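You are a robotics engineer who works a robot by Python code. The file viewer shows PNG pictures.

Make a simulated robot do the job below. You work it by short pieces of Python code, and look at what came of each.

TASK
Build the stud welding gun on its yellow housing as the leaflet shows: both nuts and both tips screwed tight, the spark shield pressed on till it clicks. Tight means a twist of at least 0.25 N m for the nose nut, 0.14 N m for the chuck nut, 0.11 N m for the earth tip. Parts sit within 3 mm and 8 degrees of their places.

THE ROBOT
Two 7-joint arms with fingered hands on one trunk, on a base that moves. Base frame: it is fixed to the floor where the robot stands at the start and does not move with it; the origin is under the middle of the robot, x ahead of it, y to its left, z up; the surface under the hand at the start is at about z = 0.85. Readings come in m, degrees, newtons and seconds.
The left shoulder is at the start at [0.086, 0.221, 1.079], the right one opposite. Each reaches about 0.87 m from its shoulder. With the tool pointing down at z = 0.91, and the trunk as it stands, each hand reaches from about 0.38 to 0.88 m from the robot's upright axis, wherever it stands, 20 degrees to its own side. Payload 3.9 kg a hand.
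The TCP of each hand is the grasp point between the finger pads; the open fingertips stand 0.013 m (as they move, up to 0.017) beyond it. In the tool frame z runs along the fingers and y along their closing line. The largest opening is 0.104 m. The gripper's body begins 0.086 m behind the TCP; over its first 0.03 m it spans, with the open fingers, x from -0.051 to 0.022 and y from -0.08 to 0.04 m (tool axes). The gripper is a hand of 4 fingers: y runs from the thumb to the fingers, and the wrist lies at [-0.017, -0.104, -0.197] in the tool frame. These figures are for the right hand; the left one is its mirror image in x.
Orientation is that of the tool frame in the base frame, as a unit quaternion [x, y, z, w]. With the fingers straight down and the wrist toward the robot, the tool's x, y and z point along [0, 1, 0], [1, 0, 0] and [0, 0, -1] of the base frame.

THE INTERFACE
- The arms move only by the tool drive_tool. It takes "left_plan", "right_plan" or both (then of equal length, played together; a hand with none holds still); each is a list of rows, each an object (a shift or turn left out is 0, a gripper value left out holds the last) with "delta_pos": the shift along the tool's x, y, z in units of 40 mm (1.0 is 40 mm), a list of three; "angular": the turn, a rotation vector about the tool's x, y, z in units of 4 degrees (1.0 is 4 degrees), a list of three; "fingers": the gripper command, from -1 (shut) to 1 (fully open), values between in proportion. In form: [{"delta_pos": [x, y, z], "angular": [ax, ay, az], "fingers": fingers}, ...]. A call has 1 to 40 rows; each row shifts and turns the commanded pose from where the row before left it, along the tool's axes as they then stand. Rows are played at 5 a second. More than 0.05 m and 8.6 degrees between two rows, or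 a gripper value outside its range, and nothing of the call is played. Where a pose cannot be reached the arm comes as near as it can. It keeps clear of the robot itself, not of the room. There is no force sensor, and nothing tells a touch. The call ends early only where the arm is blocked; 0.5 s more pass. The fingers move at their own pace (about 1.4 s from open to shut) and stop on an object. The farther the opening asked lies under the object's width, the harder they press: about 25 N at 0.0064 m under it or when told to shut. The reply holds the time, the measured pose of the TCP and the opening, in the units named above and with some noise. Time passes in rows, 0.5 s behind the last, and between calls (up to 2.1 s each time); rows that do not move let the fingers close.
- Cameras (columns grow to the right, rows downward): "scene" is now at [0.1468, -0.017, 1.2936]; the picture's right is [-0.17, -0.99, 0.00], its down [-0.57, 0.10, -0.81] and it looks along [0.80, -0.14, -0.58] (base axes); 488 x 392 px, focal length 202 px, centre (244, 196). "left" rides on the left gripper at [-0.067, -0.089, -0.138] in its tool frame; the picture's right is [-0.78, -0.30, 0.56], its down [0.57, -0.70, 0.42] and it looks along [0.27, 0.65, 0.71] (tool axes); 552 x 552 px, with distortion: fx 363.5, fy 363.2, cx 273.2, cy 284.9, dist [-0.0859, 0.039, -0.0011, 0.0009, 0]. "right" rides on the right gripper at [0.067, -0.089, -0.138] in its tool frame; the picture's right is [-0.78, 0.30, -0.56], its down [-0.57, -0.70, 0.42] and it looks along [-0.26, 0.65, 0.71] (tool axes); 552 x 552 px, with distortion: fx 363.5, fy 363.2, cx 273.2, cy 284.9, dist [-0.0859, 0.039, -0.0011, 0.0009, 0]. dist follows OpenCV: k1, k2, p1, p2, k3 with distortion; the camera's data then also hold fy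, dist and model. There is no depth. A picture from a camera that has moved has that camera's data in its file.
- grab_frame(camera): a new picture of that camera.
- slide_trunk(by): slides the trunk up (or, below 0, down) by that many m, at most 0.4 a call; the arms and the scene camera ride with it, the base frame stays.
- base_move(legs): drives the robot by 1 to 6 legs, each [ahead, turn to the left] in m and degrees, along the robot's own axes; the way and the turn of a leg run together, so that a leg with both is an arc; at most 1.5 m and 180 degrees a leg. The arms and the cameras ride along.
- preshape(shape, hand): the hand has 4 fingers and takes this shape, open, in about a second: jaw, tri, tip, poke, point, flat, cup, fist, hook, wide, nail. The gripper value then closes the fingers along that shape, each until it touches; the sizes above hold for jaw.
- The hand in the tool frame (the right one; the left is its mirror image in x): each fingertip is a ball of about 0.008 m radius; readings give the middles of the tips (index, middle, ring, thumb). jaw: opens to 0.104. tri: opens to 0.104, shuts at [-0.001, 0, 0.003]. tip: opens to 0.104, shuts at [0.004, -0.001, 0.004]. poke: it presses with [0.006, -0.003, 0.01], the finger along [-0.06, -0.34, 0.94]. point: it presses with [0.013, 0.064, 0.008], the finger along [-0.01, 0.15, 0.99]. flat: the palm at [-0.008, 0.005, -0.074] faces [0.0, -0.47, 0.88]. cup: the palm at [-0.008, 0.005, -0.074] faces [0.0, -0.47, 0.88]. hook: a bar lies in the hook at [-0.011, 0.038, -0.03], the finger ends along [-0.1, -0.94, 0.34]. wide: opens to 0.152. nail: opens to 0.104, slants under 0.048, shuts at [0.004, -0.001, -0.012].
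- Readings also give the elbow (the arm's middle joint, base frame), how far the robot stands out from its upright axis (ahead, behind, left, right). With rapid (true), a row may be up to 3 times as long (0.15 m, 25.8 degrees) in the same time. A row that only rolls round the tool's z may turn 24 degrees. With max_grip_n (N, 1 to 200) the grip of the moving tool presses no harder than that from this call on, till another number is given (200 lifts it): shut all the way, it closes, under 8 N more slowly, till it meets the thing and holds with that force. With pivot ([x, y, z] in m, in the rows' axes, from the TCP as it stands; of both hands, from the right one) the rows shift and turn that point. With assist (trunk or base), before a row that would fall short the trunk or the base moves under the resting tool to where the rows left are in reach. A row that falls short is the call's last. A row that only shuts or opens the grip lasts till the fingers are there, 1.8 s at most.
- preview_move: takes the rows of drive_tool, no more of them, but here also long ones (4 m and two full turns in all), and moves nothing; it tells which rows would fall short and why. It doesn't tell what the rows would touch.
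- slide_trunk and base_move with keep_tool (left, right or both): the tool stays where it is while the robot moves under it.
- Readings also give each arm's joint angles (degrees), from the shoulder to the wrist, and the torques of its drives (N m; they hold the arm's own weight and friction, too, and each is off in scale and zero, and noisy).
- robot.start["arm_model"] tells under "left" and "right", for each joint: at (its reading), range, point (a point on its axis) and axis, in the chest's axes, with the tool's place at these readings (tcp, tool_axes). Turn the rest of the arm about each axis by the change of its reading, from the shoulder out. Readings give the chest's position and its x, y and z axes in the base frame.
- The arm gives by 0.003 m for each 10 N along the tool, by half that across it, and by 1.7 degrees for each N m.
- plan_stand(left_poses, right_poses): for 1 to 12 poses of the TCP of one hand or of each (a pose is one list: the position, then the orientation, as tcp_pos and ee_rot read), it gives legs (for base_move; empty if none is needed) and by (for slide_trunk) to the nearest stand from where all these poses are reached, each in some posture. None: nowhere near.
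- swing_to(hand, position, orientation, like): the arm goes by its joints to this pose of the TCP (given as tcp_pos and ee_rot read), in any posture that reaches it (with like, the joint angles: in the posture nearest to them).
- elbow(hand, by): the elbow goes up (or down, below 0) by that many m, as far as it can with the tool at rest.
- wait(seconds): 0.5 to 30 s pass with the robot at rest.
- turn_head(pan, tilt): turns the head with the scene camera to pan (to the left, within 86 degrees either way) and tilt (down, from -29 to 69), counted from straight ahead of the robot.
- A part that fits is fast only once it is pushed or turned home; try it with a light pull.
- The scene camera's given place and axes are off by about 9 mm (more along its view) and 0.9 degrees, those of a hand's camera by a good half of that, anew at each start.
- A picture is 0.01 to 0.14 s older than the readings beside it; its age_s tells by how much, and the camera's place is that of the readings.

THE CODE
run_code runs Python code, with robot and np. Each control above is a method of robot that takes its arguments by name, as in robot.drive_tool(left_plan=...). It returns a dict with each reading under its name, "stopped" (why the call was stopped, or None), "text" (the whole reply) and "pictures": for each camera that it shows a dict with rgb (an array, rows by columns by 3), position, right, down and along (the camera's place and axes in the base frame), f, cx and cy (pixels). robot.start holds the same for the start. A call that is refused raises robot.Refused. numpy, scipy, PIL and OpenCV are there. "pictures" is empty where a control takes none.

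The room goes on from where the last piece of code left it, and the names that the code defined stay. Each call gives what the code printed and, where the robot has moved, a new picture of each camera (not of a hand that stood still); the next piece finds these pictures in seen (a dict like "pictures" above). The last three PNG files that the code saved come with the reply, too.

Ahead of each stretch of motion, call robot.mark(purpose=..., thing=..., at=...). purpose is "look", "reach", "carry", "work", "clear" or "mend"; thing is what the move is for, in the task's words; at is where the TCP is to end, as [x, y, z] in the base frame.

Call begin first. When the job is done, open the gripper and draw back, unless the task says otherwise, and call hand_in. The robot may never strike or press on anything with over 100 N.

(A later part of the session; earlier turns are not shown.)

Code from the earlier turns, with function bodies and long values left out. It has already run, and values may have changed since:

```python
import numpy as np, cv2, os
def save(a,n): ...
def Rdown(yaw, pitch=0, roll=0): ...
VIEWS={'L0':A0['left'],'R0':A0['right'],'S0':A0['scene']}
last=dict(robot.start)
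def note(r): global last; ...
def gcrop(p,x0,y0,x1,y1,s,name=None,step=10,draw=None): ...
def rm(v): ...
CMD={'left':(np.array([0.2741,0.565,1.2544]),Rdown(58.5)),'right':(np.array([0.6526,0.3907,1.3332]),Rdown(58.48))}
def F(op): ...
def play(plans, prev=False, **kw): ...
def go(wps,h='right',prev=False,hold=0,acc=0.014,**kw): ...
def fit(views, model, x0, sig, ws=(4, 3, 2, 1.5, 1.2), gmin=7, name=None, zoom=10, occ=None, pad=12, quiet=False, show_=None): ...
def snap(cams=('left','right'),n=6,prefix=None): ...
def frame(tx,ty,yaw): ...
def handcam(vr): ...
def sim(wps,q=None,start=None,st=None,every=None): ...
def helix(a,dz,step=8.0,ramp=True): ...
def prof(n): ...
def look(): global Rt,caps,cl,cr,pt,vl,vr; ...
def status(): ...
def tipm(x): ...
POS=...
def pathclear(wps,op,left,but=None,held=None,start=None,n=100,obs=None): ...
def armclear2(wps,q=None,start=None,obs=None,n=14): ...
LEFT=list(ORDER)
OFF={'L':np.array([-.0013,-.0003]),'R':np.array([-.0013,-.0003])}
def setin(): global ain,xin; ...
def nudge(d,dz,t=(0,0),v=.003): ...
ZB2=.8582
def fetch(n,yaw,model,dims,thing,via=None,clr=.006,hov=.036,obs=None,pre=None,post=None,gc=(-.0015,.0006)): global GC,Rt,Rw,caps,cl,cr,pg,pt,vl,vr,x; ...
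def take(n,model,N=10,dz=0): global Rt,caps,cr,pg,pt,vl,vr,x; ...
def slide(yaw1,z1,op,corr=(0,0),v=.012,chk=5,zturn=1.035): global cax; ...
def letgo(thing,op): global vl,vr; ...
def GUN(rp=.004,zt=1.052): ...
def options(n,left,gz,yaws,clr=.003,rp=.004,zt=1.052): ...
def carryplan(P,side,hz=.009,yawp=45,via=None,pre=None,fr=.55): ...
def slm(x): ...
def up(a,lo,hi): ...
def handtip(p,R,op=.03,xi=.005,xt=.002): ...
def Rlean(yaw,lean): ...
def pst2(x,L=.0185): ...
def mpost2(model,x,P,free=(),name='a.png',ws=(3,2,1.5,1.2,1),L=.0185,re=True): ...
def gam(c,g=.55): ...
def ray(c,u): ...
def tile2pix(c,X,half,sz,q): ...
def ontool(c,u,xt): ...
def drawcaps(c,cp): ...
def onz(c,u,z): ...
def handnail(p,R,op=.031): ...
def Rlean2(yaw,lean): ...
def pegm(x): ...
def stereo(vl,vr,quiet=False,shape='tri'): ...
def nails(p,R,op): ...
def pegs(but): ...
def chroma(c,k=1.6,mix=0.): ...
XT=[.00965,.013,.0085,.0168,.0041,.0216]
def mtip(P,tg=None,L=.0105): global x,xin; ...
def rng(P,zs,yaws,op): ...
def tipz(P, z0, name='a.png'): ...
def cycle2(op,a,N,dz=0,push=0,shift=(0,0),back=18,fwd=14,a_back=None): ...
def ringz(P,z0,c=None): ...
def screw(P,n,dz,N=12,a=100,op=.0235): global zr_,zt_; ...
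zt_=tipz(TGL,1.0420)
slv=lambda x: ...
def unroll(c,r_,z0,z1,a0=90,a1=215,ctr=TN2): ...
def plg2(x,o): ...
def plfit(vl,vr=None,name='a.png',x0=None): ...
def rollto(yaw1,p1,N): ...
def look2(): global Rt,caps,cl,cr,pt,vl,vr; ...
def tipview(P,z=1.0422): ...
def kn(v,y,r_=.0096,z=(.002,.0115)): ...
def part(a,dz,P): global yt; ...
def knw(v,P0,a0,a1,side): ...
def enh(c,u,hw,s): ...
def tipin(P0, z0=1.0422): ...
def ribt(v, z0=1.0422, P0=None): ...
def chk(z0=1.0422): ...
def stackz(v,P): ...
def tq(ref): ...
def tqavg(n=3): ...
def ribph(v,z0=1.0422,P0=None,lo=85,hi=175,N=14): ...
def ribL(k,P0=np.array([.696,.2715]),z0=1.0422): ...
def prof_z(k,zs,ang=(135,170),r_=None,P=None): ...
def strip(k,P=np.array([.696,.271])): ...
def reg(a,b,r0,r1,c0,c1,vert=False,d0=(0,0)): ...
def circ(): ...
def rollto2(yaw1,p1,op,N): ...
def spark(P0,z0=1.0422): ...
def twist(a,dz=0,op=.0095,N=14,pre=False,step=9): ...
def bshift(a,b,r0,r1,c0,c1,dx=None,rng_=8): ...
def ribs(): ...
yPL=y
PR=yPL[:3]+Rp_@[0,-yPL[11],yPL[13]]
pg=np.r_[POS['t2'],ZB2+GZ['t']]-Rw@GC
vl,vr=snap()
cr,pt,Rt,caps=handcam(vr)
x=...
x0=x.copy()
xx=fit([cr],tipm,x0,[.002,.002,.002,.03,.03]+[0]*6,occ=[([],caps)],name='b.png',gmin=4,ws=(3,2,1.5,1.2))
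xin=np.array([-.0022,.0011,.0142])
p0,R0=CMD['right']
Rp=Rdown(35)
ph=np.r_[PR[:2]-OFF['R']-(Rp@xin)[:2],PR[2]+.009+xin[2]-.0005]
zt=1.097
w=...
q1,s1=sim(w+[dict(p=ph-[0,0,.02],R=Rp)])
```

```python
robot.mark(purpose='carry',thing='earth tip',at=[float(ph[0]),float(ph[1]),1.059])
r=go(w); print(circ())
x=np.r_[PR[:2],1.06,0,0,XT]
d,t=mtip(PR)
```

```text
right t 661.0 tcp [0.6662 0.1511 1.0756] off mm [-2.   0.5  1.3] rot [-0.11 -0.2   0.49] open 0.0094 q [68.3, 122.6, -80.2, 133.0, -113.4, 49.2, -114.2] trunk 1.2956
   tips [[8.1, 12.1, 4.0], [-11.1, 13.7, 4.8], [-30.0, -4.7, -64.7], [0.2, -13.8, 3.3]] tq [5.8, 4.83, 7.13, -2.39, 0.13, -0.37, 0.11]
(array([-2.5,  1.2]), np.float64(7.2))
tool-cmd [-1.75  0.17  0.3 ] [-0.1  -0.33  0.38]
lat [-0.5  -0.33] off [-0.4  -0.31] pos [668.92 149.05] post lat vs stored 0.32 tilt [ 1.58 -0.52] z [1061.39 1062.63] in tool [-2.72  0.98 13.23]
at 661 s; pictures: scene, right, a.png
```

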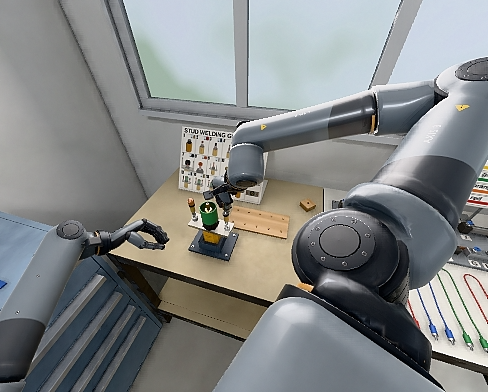

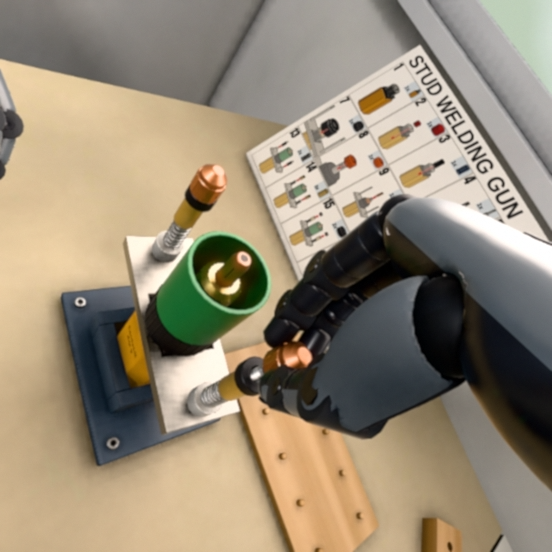

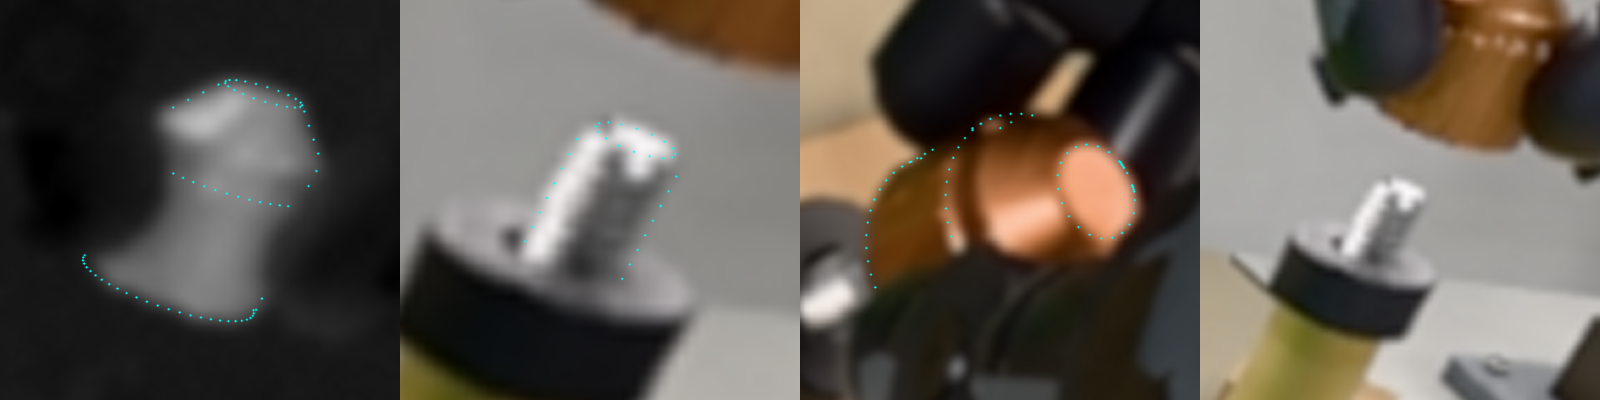

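```python
y=plfit(vl,vr,name='b.png',x0=yPL); TGR=(y[:3]+frame(*y[3:6])@[0,-y[11],y[13]])[:2]
xin=np.array([-.0025,.001,.0133])
nudge(np.array([-.0004,-.0003]),.0075)
d,t=mtip(PR,TGR); status()
```

```text
L243 centre [682.91 210.95 963.15] tilt/yaw [  0.09  -0.21 -13.05] posts [ 697.09  271.19 1052.52] [ 669.01  150.06 1052.13]
right t 661.8 tcp [0.6679 0.1533 1.0676] off mm [-0.7  2.4  0.8] rot [-0.11 -0.2   0.49] open 0.0094 q [67.7, 121.6, -80.6, 132.6, -114.7, 48.8, -113.1] trunk 1.2956
   tips [[8.1, 12.1, 4.0], [-11.1, 13.7, 4.8], [-30.0, -4.7, -64.7], [0.2, -13.8, 3.3]] tq [6.25, 5.31, 7.28, -2.31, 0.17, -0.29, 0.09]
tool-cmd [-1.08  1.1   0.91] [-0.07 -0.26  0.4 ]
lat [1.13 0.32] off [1.27 0.24] pos [669.88 150.33] post lat vs stored -0.29 tilt [ 1.37 -0.76] z [1054.11 1055.65] in tool [-2.63  0.92 13.62]
  t 661.8 tips x [  8.1 -11.1   0.2] y [ 12.1  13.7 -13.8] yaw lag 0.40 tq [-2.31, 0.17, -0.29, 0.09] dz 0.9
at 662 s; pictures: scene, right, b.png, a.png
```

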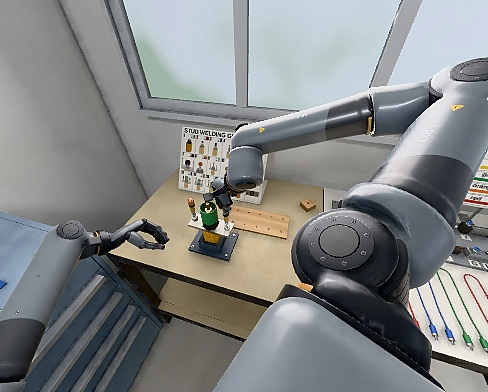

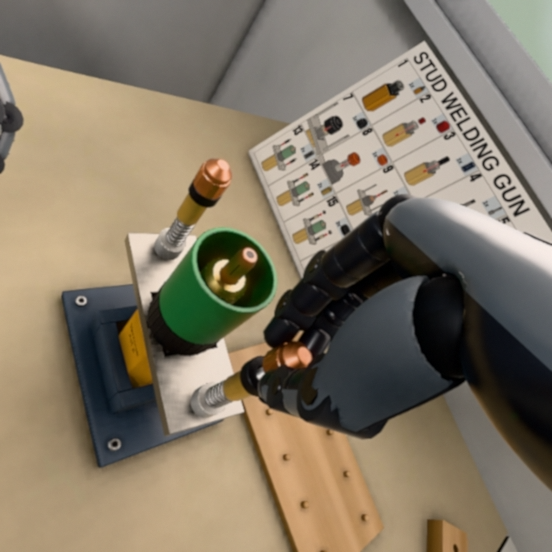

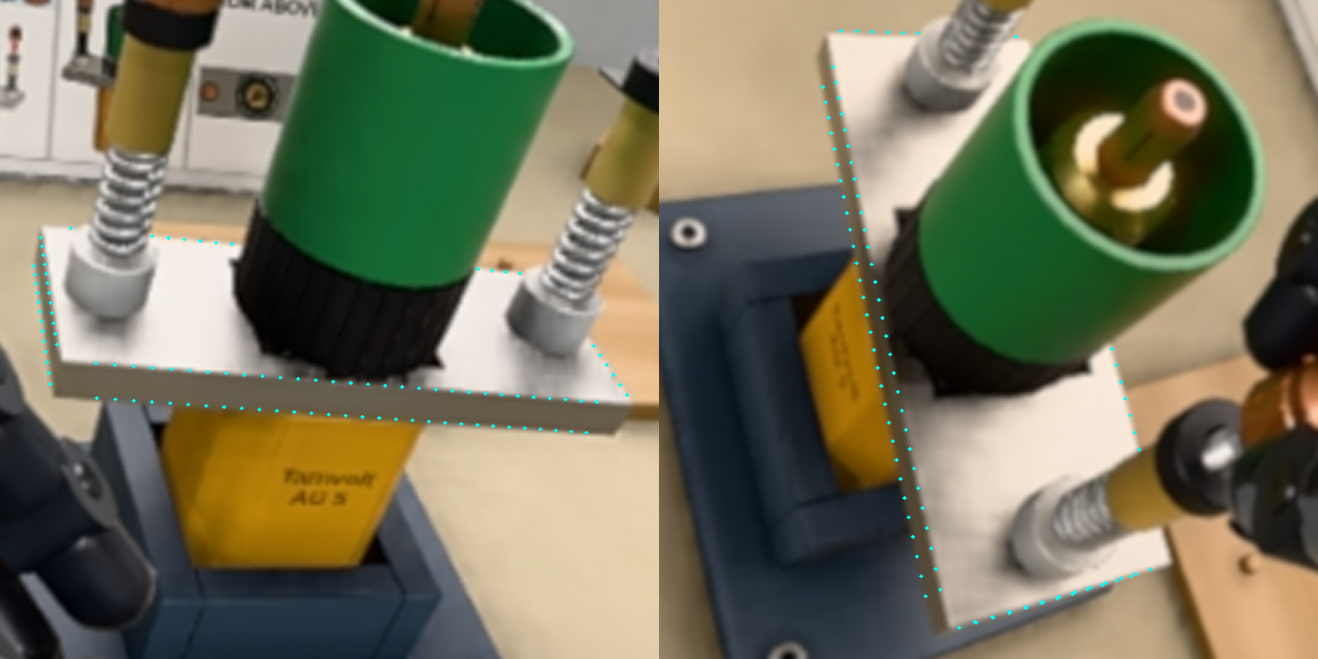

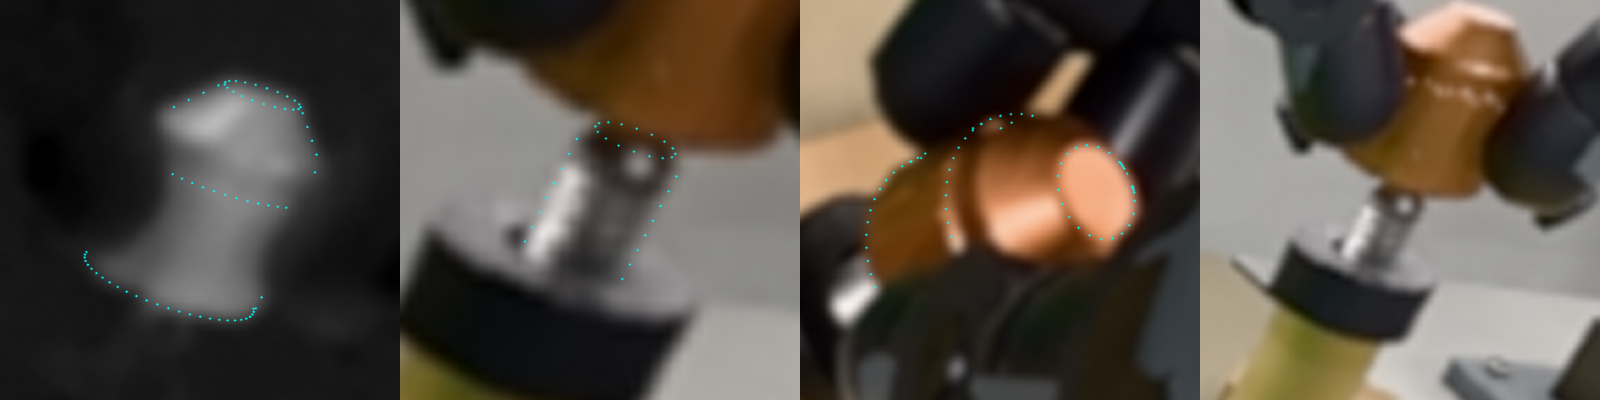

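```python
nudge(np.array([.0011,.0004]),.0012,v=.002)
d,t=mtip(PR,TGR); status()
```

```text
right t 662.5 tcp [0.6654 0.1513 1.0676] off mm [-2.1  0.8  2. ] rot [-0.11 -0.2   0.49] open 0.0094 q [67.5, 121.7, -80.7, 132.9, -115.2, 48.7, -112.6] trunk 1.2956
   tips [[8.1, 12.1, 4.0], [-11.1, 13.7, 4.8], [-30.0, -4.7, -64.7], [0.2, -13.8, 3.3]] tq [5.93, 5.2, 7.1, -1.91, 0.16, -0.37, 0.12]
tool-cmd [-0.97  0.58  0.73] [-0.14 -0.29  0.4 ]
lat [-0.72 -0.64] off [-0.42 -0.62] pos [668.55 149.44] post lat vs stored -0.03 tilt [ 1.62 -0.73] z [1052.34 1054.24] in tool [-2.38  0.67 14.01]
  t 662.5 tips x [  8.1 -11.1   0.2] y [ 12.1  13.7 -13.8] yaw lag 0.40 tq [-1.91, 0.16, -0.37, 0.12] dz 0.7
at 663 s; pictures: scene, a.png
```

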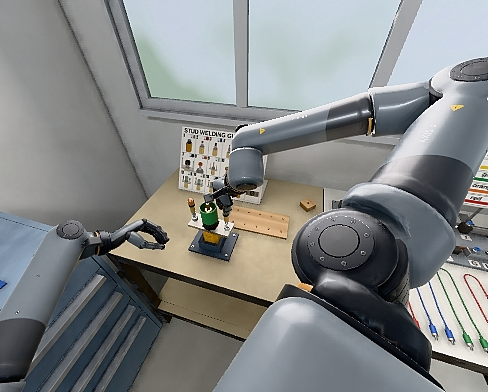

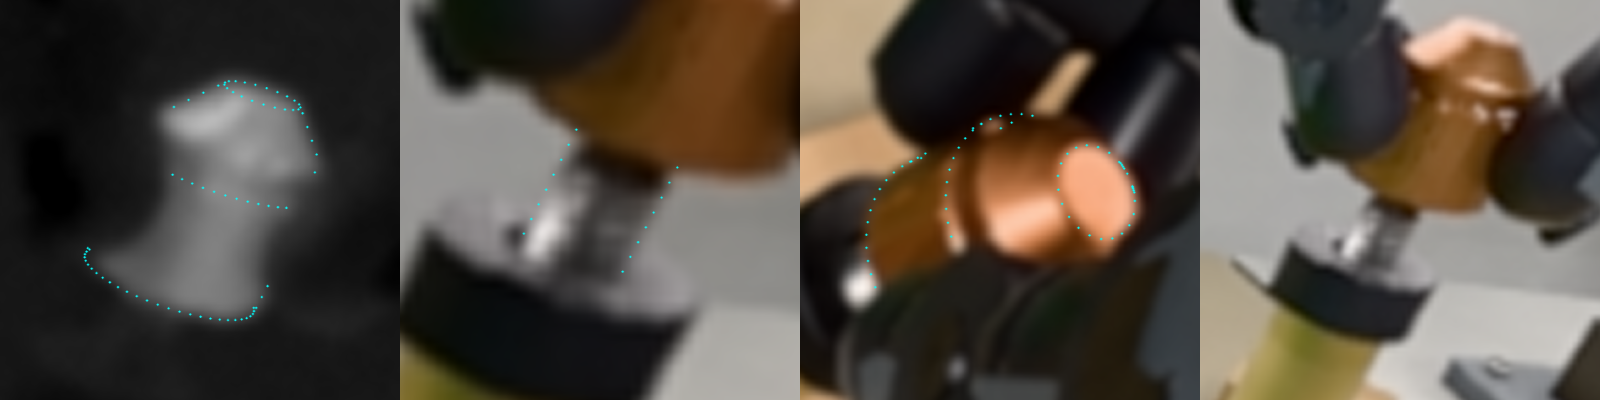

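```python
nudge(np.array([-.0002,-.00015]),.004,v=.0025)
d,t=mtip(PR,TGR); status(); print(circ())
```

```text
right t 663.4 tcp [0.6664 0.1517 1.0621] off mm [-1.3  1.1  0.5] rot [-0.11 -0.2   0.49] open 0.0114 q [67.2, 121.2, -80.9, 132.7, -115.9, 48.4, -112.1] trunk 1.2956
   tips [[7.5, 12.8, 3.9], [-11.1, 13.7, 4.8], [-29.8, -3.7, -64.0], [0.7, -14.7, 3.2]] tq [5.73, 5.84, 7.21, -2.1, 0.13, -0.31, 0.07]
tool-cmd [-0.89  0.64  1.35] [-0.12 -0.25  0.39]
lat [0.24 0.32] off [0.05 0.32] pos [669.16 150.37] post lat vs stored 0.08 tilt [ 2.37 -1.07] z [1049.76 1051.35] in tool [-2.    1.36 13.2 ]
  t 663.4 tips x [  7.5 -11.1   0.7] y [ 12.8  13.7 -14.7] yaw lag 0.39 tq [-2.1, 0.13, -0.31, 0.07] dz 1.4
(array([-2.4,  0.7]), np.float64(7.7))
at 663 s; pictures: scene, right, a.png
```

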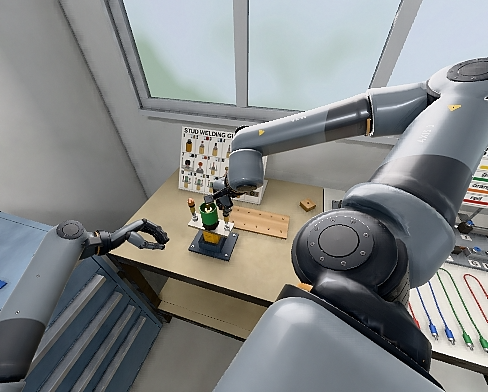

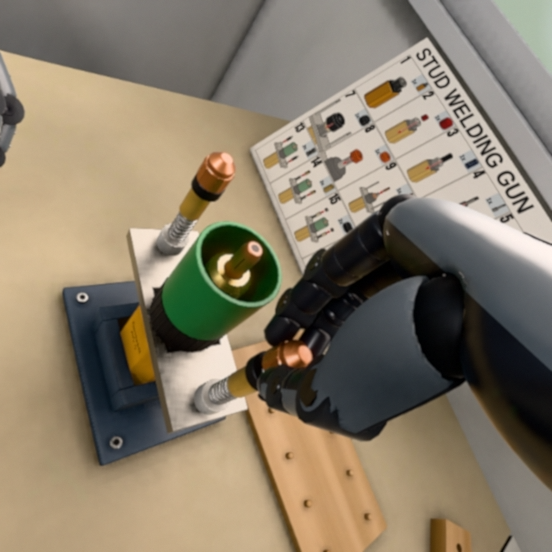

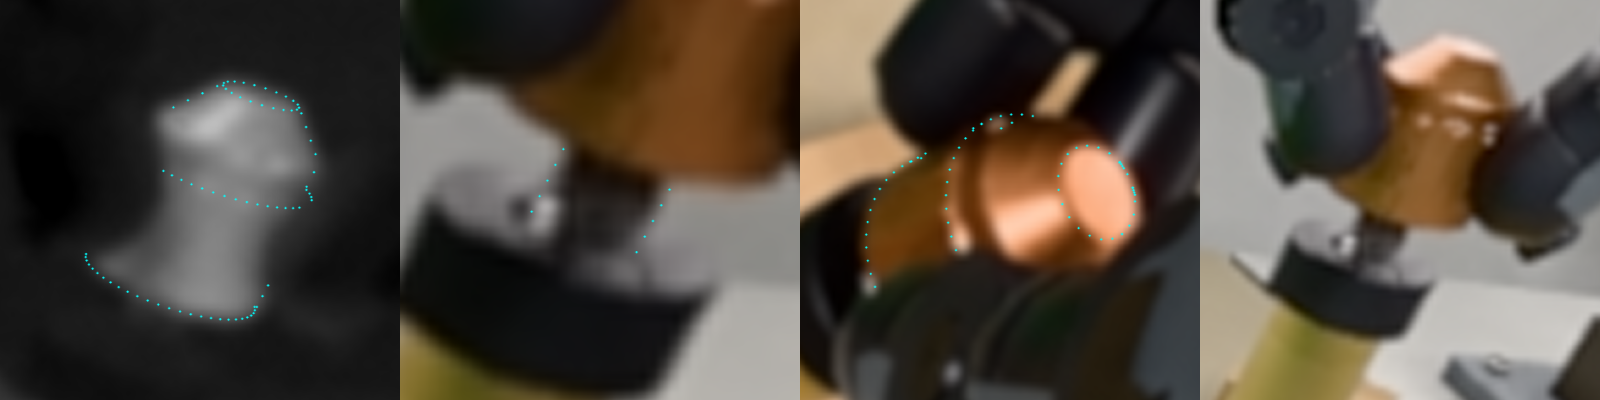

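```python
nudge(np.array([0,0.0001]),.0042,v=.0025)
d,t=mtip(PR,TGR); status(); print(circ())
```

```text
right t 664.1 tcp [0.6658 0.1516 1.0594] off mm [-1.9  1.1  2. ] rot [-0.   -0.26  0.49] open 0.0116 q [66.8, 120.9, -81.1, 132.9, -116.9, 48.2, -111.2] trunk 1.2956
   tips [[7.5, 12.8, 3.9], [-11.1, 13.7, 4.8], [-29.8, -3.7, -64.0], [0.7, -14.7, 3.2]] tq [5.18, 6.14, 6.36, -1.67, 0.27, 0.07, -0.06]
tool-cmd [-1.28  0.99  1.64] [-0.05 -0.36  0.4 ]
lat [-0.39  0.62] off [-1.08  0.69] pos [668.54 150.71] post lat vs stored 0.45 tilt [ 0.95 -0.78] z [1045.69 1047.02] in tool [-1.79  1.2  13.36]
  t 664.1 tips x [  7.5 -11.1   0.7] y [ 12.8  13.7 -14.7] yaw lag 0.40 tq [-1.67, 0.27, 0.07, -0.06] dz 1.6
(array([-2.4,  0.7]), np.float64(7.7))
at 664 s; pictures: scene, right, a.png
```

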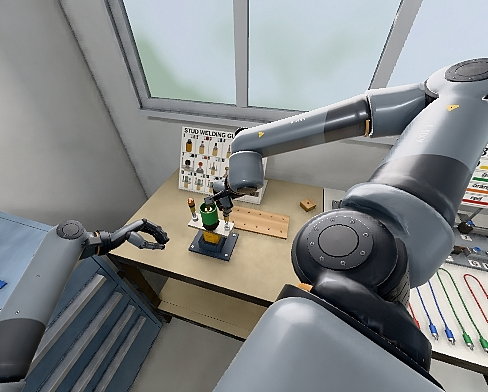

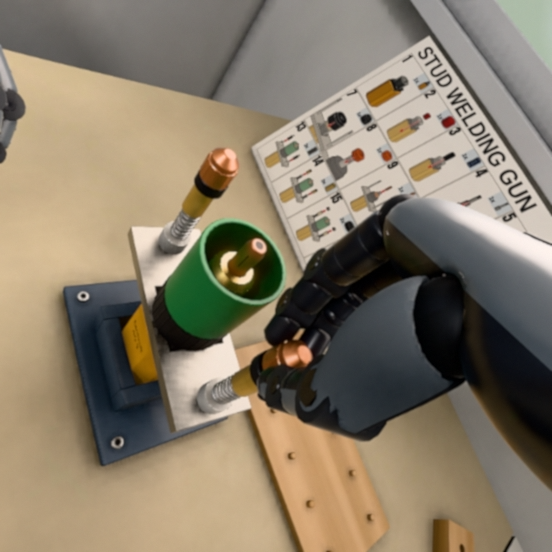

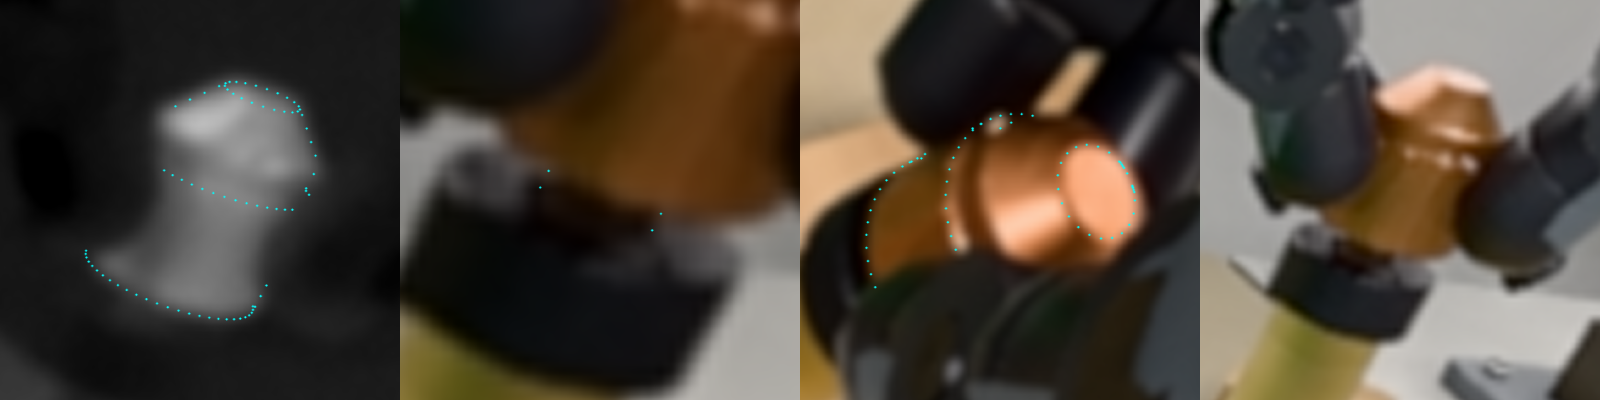

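```python
p0,R0=CMD['right']; xin=np.array([-.002,.001,.0133]); cax=p0+R0@xin; offA=pt-p0
robot.mark(purpose='work',thing='earth tip',at=[float(p0[0]),float(p0[1]),1.054])
ps=helix(-90,-.0004); r=play({'right':(ps,[None]*len(ps))})
look(); status(); print(circ()); tipz(TGR,1.046)
y=plfit(vl,vr,name='b.png',x0=yPL); P=y[:3]+frame(*y[3:6])@[0,-y[11],y[13]]; print('post in tool',np.round(Rt.T@(P-pt)*1e3,1))
```

```text
right t 667.0 tcp [0.6703 0.1531 1.0601] off mm [-0.5  1.7  3.1] rot [-0.12 -0.4   0.02] open 0.0098 q [73.8, 88.4, -81.3, 109.8, -102.4, 107.4, -30.7] trunk 1.2954
   tips [[8.6, 11.9, 4.4], [-10.7, 14.0, 3.0], [-29.8, -3.7, -64.0], [0.0, -13.4, 3.0]] tq [10.73, 5.08, 6.77, -0.87, 1.11, 1.07, 0.01]
tool-cmd [0.09 0.3  1.04] [-0.26 -0.57  0.08]
  t 667.0 tips x [  8.6 -10.7   0. ] y [ 11.9  14.  -13.4] yaw lag 0.08 tq [-0.87, 1.11, 1.07, 0.01] dz 1.0
(array([-2.3,  1.5]), np.float64(7.1))
tip bottom z 1045.64 tool z 1058.04
L248 centre [682.56 210.26 963.09] tilt/yaw [ -0.07  -0.41 -12.4 ] posts [ 695.8   270.35 1052.71] [ 669.11  148.91 1051.82]
post in tool [-3.1  1.2  6.2]
at 667 s; pictures: scene, right, a.png, b.png
```

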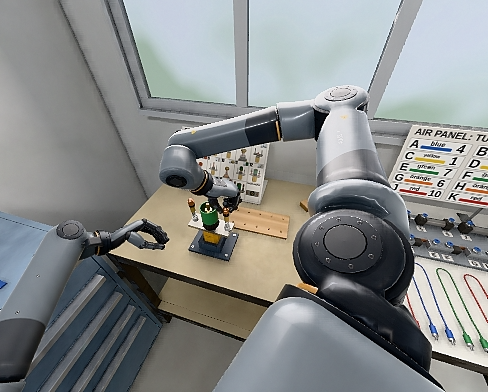

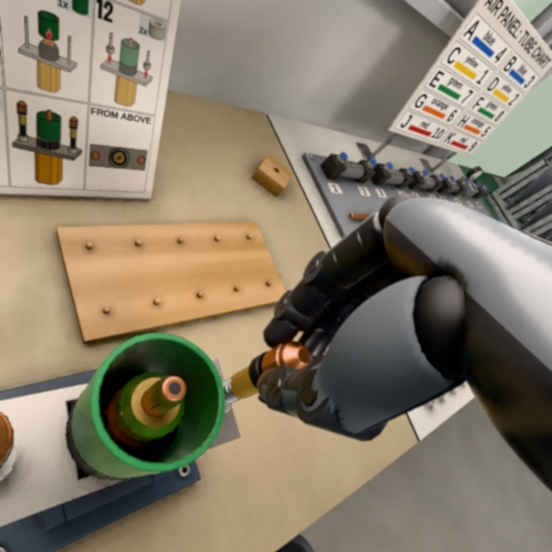

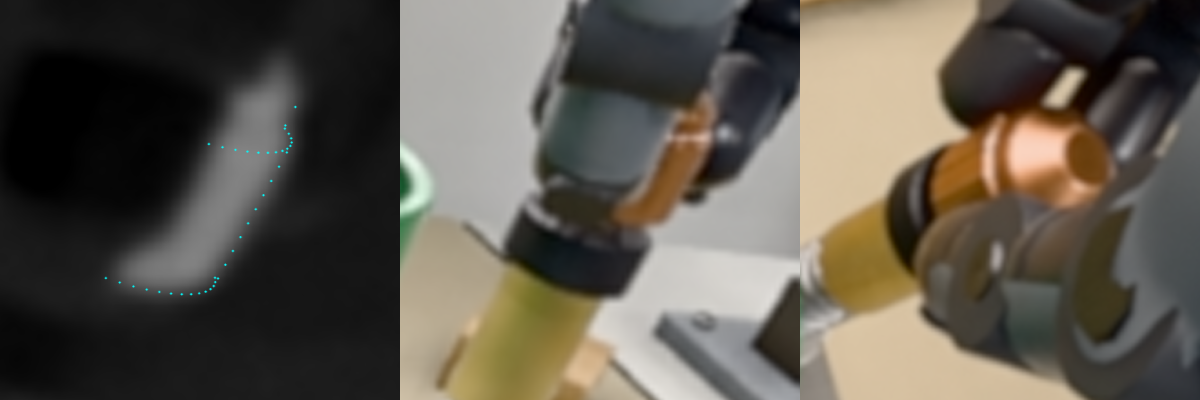

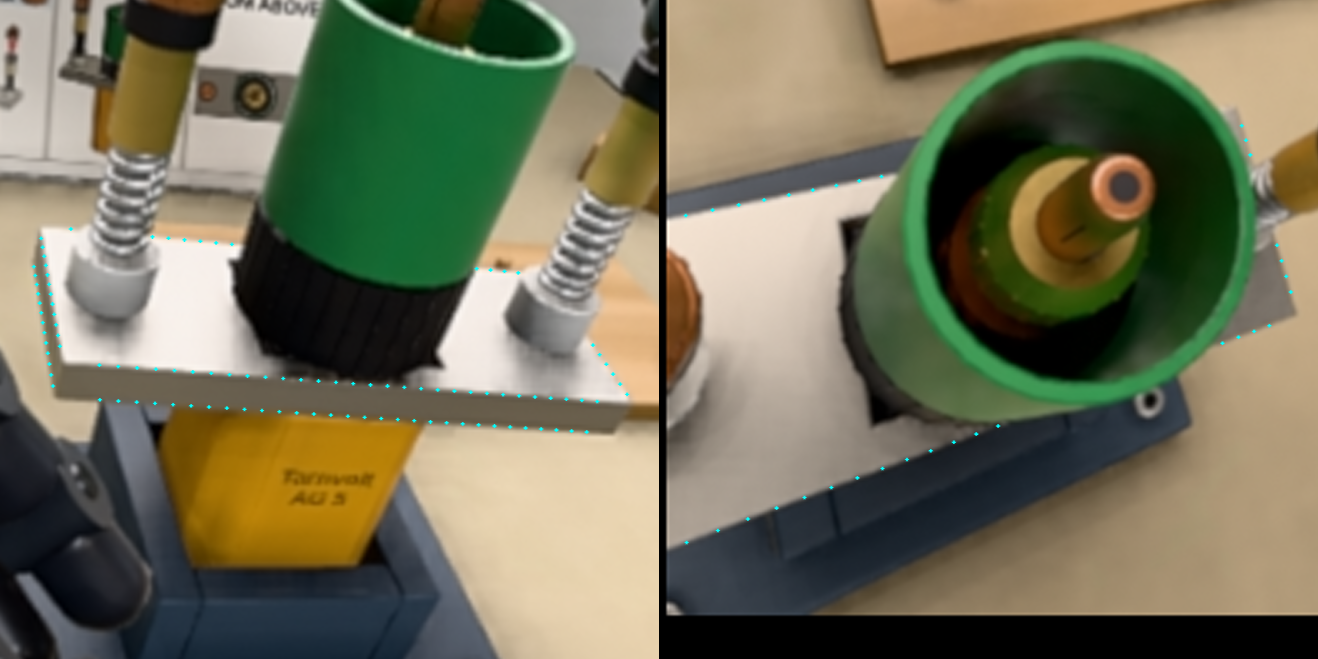

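```python
def screw2(P,n,dz,N=12,a=100,op=.0235,**kw):
    global zt_
    for i in range(n):
        r=cycle2(op,a,N,dz=dz,**kw); kw={}
        look(); s=status(); zt_=tipz(P,zt_+dz); c,rr=circ(); print('     circ',c,rr,'cmd',np.round(CMD['right'][0]*1e3,1))
        if r.get('stopped') or rr<6.2 or abs(c[0]+2)>2 or last['right_joint torques'][6]>.24: print('CHECK'); return True
    return False
zt_=1.0457; p0,R0=CMD['right']; TGR=np.array([.6697,.1496])
screw2(TGR,1,.0006,push=.0009,shift=np.array([.6707,.1502])-p0[:2]); zt_-=.0006
```

```text
tool-cmd [-0.8  -0.88  0.96] [-0.11 -0.32  0.16]
  t 673.2 tips x [  8.1 -11.   -0.8] y [ 12.5   9.2 -16.2] yaw lag 0.16 tq [-1.33, 0.11, 0.22, 0.17] dz 1.0
tip bottom z 1046.95 tool z 1057.66
     circ [ 0.6 -0.9] 7.4 cmd [ 670.7  150.2 1056.7]
CHECK
at 673 s; pictures: scene, a.png
```

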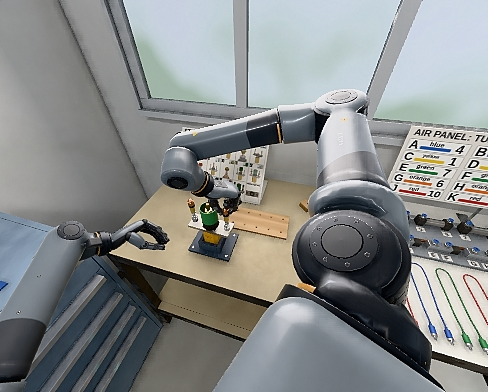

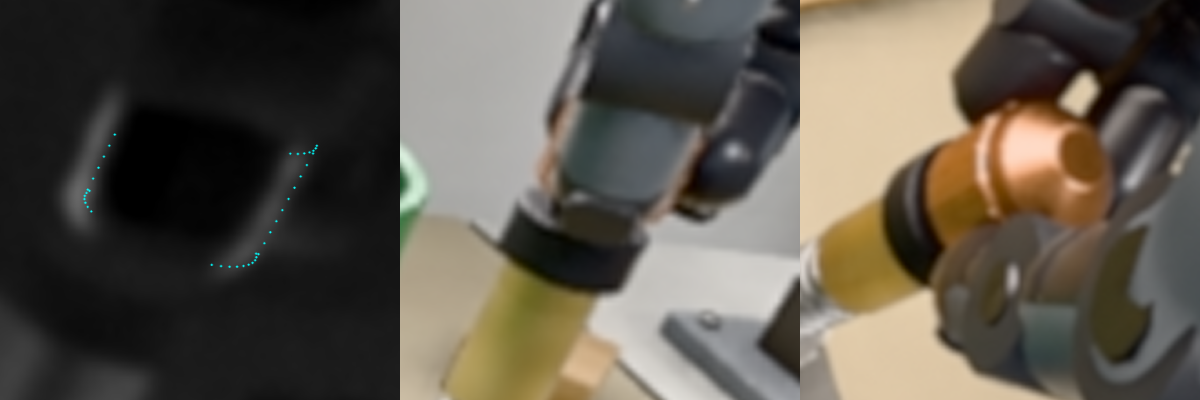

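```python
def back(ab,dv=(0,0,0),op=.0235,N=12,f=-1):
    p,R=CMD['right']; n=int(np.ceil(ab/18))+1; R1=R@rm([0,0,-np.radians(ab)]); dv=np.array(dv,float)
    rows=[{'fingers':F(op)}]+[{'angular':[0,0,float(-ab*s/4)]} for s in np.diff(np.r_[0,prof(n)])]+[{'delta_pos':(R1.T@dv/.04).tolist()},{'fingers':f}]
    r=note(robot.drive_tool(right_plan=rows,max_grip_n=N)); CMD['right']=(p+dv,R1); return r
def fwd(a,N=12,step=14):
    p,R=CMD['right']; m=int(np.ceil(a/step))+1
    r=note(robot.drive_tool(right_plan=[{'angular':[0,0,float(a*s/4)]} for s in np.diff(np.r_[0,prof(m)])],max_grip_n=N)); CMD['right']=(p,R@rm([0,0,np.radians(a)])); return r
GS=[]
def gapview(P):
    S=strip(int(vl[1:]),np.array(P[:2]))[:300]; im=np.ascontiguousarray(np.clip(S,0,255).astype(np.uint8)); cv2.putText(im,vl,(3,14),0,.5,(255,0,0),1); GS.append(im)
    save(cv2.resize(np.hstack(GS[-7:]),None,fx=2,fy=2,interpolation=cv2.INTER_CUBIC),'b.png')
GS=[np.clip(strip(k,TGR)[:300],0,255).astype(np.uint8) for k in (247,)]
back(100,(.0005,.0006,-.0003)); look2(); status(); zt_=tipz(TGR,1.0455); print(circ()); gapview(TGR)
fwd(100); look(); status(); print(circ())
```

```text
tool-cmd [-0.67  0.29  1.24] [ 0.11 -0.06  0.25]
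  t 677.4 tips x [  8.  -11.6   0. ] y [ 12.5   9.8 -17.6] yaw lag 0.25 tq [-1.31, 0.4, -0.51, 0.12] dz 1.2
tip bottom z 1045.23 tool z 1057.64
(array([-0.1, -1.5]), np.float64(8.1))
tool-cmd [-0.54 -1.68  0.61] [-0.19 -0.42  0.43]
  t 679.7 tips x [  8.  -11.6   0. ] y [ 12.5   9.8 -16.2] yaw lag 0.43 tq [-1.39, 0.16, 0.13, 0.15] dz 0.6
(array([-0.2, -0.7]), np.float64(7.5))
at 680 s; pictures: scene, a.png, b.png
```

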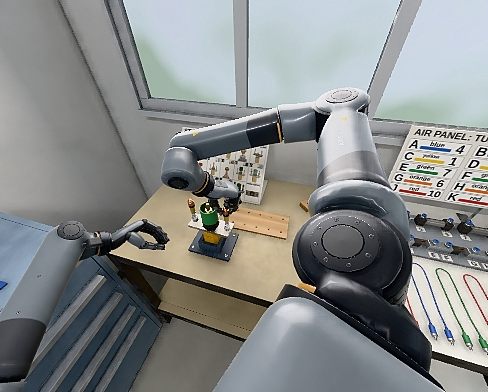

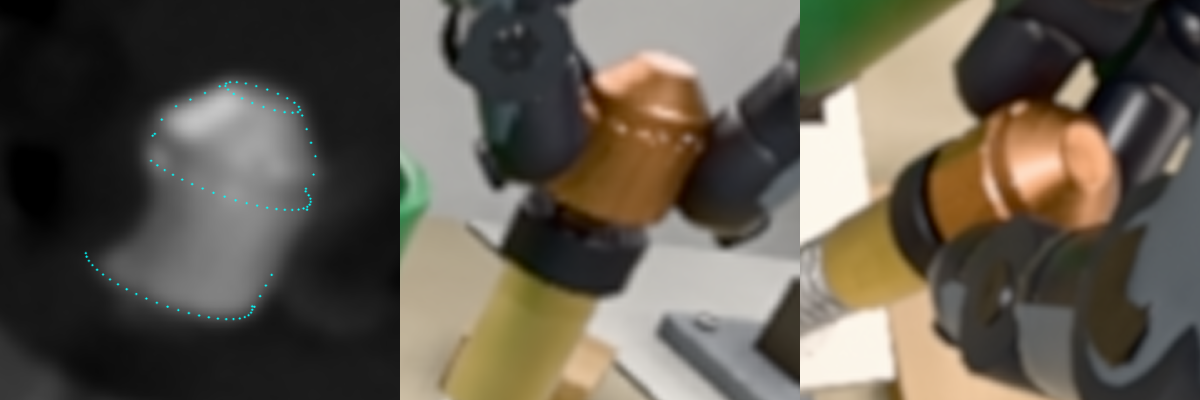

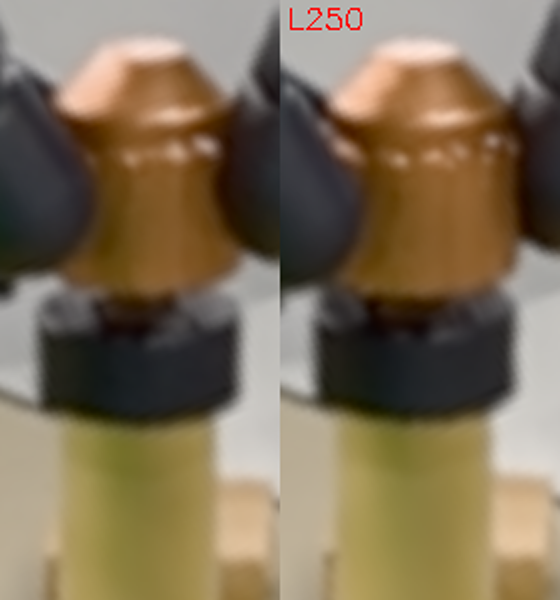

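```python
try:
    print(robot.preview_move(right_plan=[{'angular':[0,0,-4.0]}]*3,pivot=[-.001,.0007,0])['text'])
except Exception as e: print('refused',e)
print(prof(7), np.diff(np.r_[0,prof(9)])*100)
```

```text
every row is in reach
right fingertips at the last pose, as now bent (base frame): [[0.682, 0.158, 1.054], [0.677, 0.14, 1.054], [0.66, 0.123, 1.122], [0.653, 0.154, 1.055]]
[0.08333333 0.25       0.41666667 0.58333333 0.75       0.91666667 1.        ] [ 6.25 12.5  12.5  12.5  12.5  12.5  12.5  12.5   6.25]
at 680 s; pictures: scene
```

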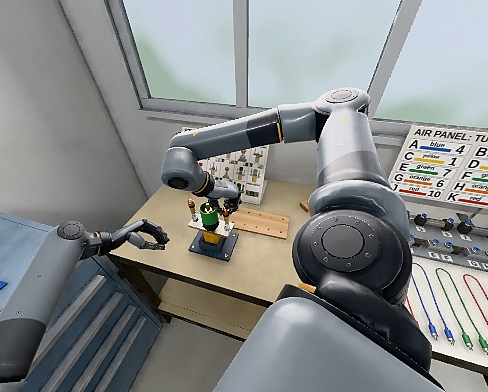

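```python
PIV=np.array([-.001,.0007,0])
def rollrows(a,step): 
    n=int(np.ceil(abs(a)/step))+1; return [{'angular':[0,0,float(a*s/4)]} for s in np.diff(np.r_[0,prof(n)])]
def cyc(ab,af,dv=(0,0,0),op=.0235,N=12,f=-1):
    p,R=CMD['right']; rows=[]; ax=p+R@PIV; dv=np.array(dv,float); R1=R
    if ab is not None:
        R1=R@rm([0,0,-np.radians(ab)]); rows+=[{'fingers':F(op)}]+(rollrows(-ab,18) if ab else [])+[{'delta_pos':(R1.T@dv/.04).tolist()},{'fingers':f}]; ax=ax+dv
    if af: rows+=rollrows(af,14); R1=R1@rm([0,0,np.radians(af)])
    r=note(robot.drive_tool(right_plan=rows,max_grip_n=N,pivot=PIV.tolist())); CMD['right']=(ax-R1@PIV,R1); return r
def chk2():
    look(); status(); c,rr=circ(); print('     circ',c,rr,'cmd',np.round(CMD['right'][0]*1e3,1))
    return rr<6.3 or abs(c[0]+1.8)>2.2 or last['right_joint torques'][6]>.26
TURN=290
for i in range(2):
    r=cyc(100,100,(-.0003,.0002,-.0004) if i==0 else (0,0,-.00035)); TURN+=100
    if chk2() or r.get('stopped'): print('CHECK'); break
print(TURN)
```

```text
tool-cmd [-0.53  0.05  0.67] [-0.15 -0.09 -0.09]
  t 685.7 tips x [  8.  -11.3   1. ] y [ 12.5  12.1 -14.9] yaw lag -0.09 tq [-0.89, 0.62, 0.74, 0.0] dz 0.7
     circ [-1.4  0.3] 7.4 cmd [ 670.9  151.  1056. ]
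tool-cmd [-0.51  0.06  0.2 ] [-0.11 -0.4   0.16]
  t 691.7 tips x [  8.  -10.2  -0.7] y [ 12.5  11.6 -14.6] yaw lag 0.16 tq [-0.7, 0.93, 1.13, 0.01] dz 0.2
     circ [-0.5  0.3] 6.9 cmd [ 670.9  151.  1055.6]
490
at 692 s; pictures: scene
```

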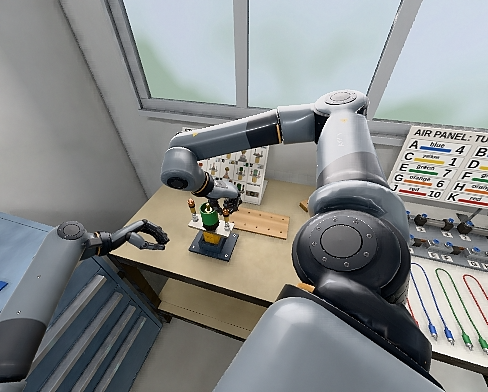

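```python
for i in range(3):
    r=cyc(100,100,(0,0,-.00035)); TURN+=100
    if chk2() or r.get('stopped'): print('CHECK'); break
else:
    cyc(100,0,(0,0,-.00035)); look2(); status(); zt_=tipz(TGR,1.0432); print(circ()); gapview(TGR)
print(TURN)
```

```text
tool-cmd [-0.25 -0.09  0.91] [-0.08  0.02  0.24]
  t 697.8 tips x [  8.  -10.2  -0.7] y [ 12.5  11.6 -14.6] yaw lag 0.24 tq [-1.57, 0.08, 0.47, 0.09] dz 0.9
     circ [-0.5  0.3] 6.9 cmd [ 670.9  151.  1055.3]
tool-cmd [-0.23 -0.43  0.3 ] [-0.26 -0.34 -0.03]
  t 704.0 tips x [  8.  -10.2  -0.8] y [ 12.5  11.6 -15.1] yaw lag -0.03 tq [-1.18, 0.51, 0.77, 0.04] dz 0.3
     circ [-0.5  0. ] 7.1 cmd [ 670.9  151.  1054.9]
tool-cmd [-0.7  -0.15  0.16] [-0.17 -0.34  0.25]
  t 709.9 tips x [  8.  -10.2   0.8] y [ 12.5  11.6 -13.5] yaw lag 0.25 tq [-1.48, 0.21, 0.89, 0.1] dz 0.2
     circ [-0.5  0.9] 6.4 cmd [ 670.9  151.  1054.6]
tool-cmd [-0.93  0.02  0.84] [-0.17 -0.08  0.22]
  t 714.4 tips x [  7.6 -10.7   0. ] y [ 12.6  12.5 -14.4] yaw lag 0.22 tq [-2.18, 0.4, -0.5, 0.07] dz 0.8
tip bottom z 1043.01 tool z 1055.09
(array([-1.5,  0.6]), np.float64(7.1))
790
at 714 s; pictures: scene, right, a.png, b.png
```

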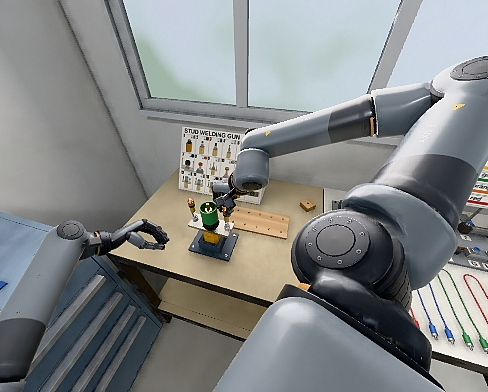

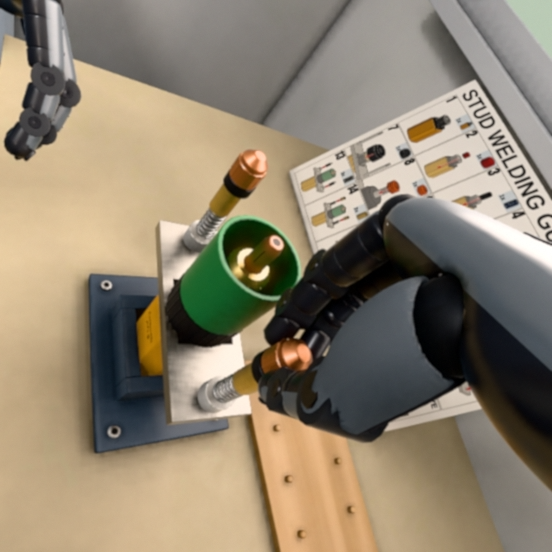

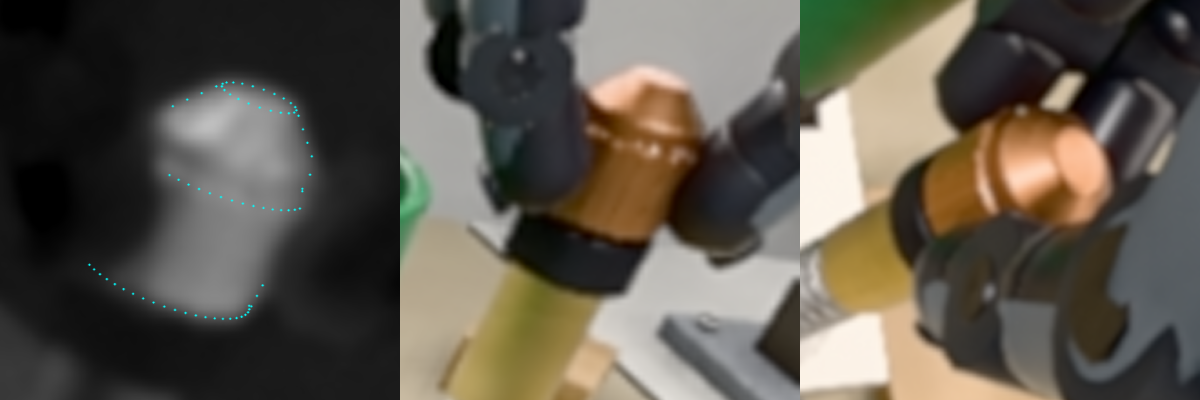

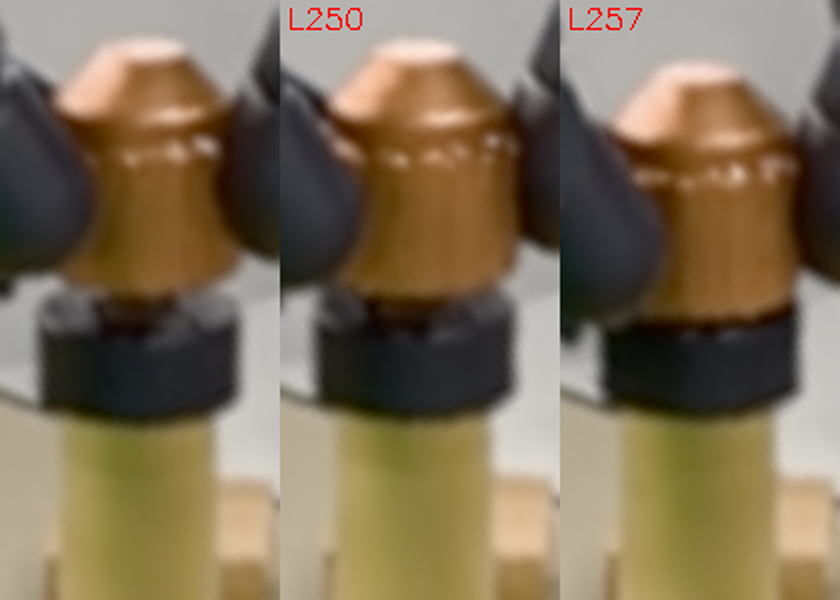

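```python
r=cyc(None,100); TURN+=100
if not chk2():
    r=cyc(100,100,(0,0,-.00035)); TURN+=100
    if not chk2():
        cyc(100,0,(0,0,-.00025)); look2(); status(); zt_=tipz(TGR,1.0423); print(circ()); gapview(TGR)
print(TURN)
```

```text
tool-cmd [-0.12  0.17  0.66] [-0.05 -0.    0.29]
  t 717.0 tips x [  7.6 -11.2   0.6] y [ 12.6  12.3 -14.7] yaw lag 0.29 tq [-1.42, 0.07, 0.63, 0.12] dz 0.7
     circ [-1.6  0.4] 7.3 cmd [ 670.9  151.  1054.2]
tool-cmd [0.53 0.04 1.71] [-0.18 -0.39  0.37]
  t 723.1 tips x [  8.  -10.6  -0.1] y [ 12.   12.8 -14.8] yaw lag 0.37 tq [-1.14, 1.0, 1.12, 0.04] dz 1.7
     circ [-1.8  0.3] 7.2 cmd [ 670.9  151.  1053.9]
tool-cmd [-0.22  0.45  2.11] [-0.18 -0.11  0.14]
  t 727.3 tips x [  8.4 -11.8  -0.2] y [ 13.   11.7 -16.5] yaw lag 0.14 tq [-1.79, 0.4, -0.4, 0.08] dz 2.1
tip bottom z 1042.56 tool z 1055.76
(array([-0.9, -0.3]), np.float64(8.2))
990
at 727 s; pictures: scene, a.png, b.png
```

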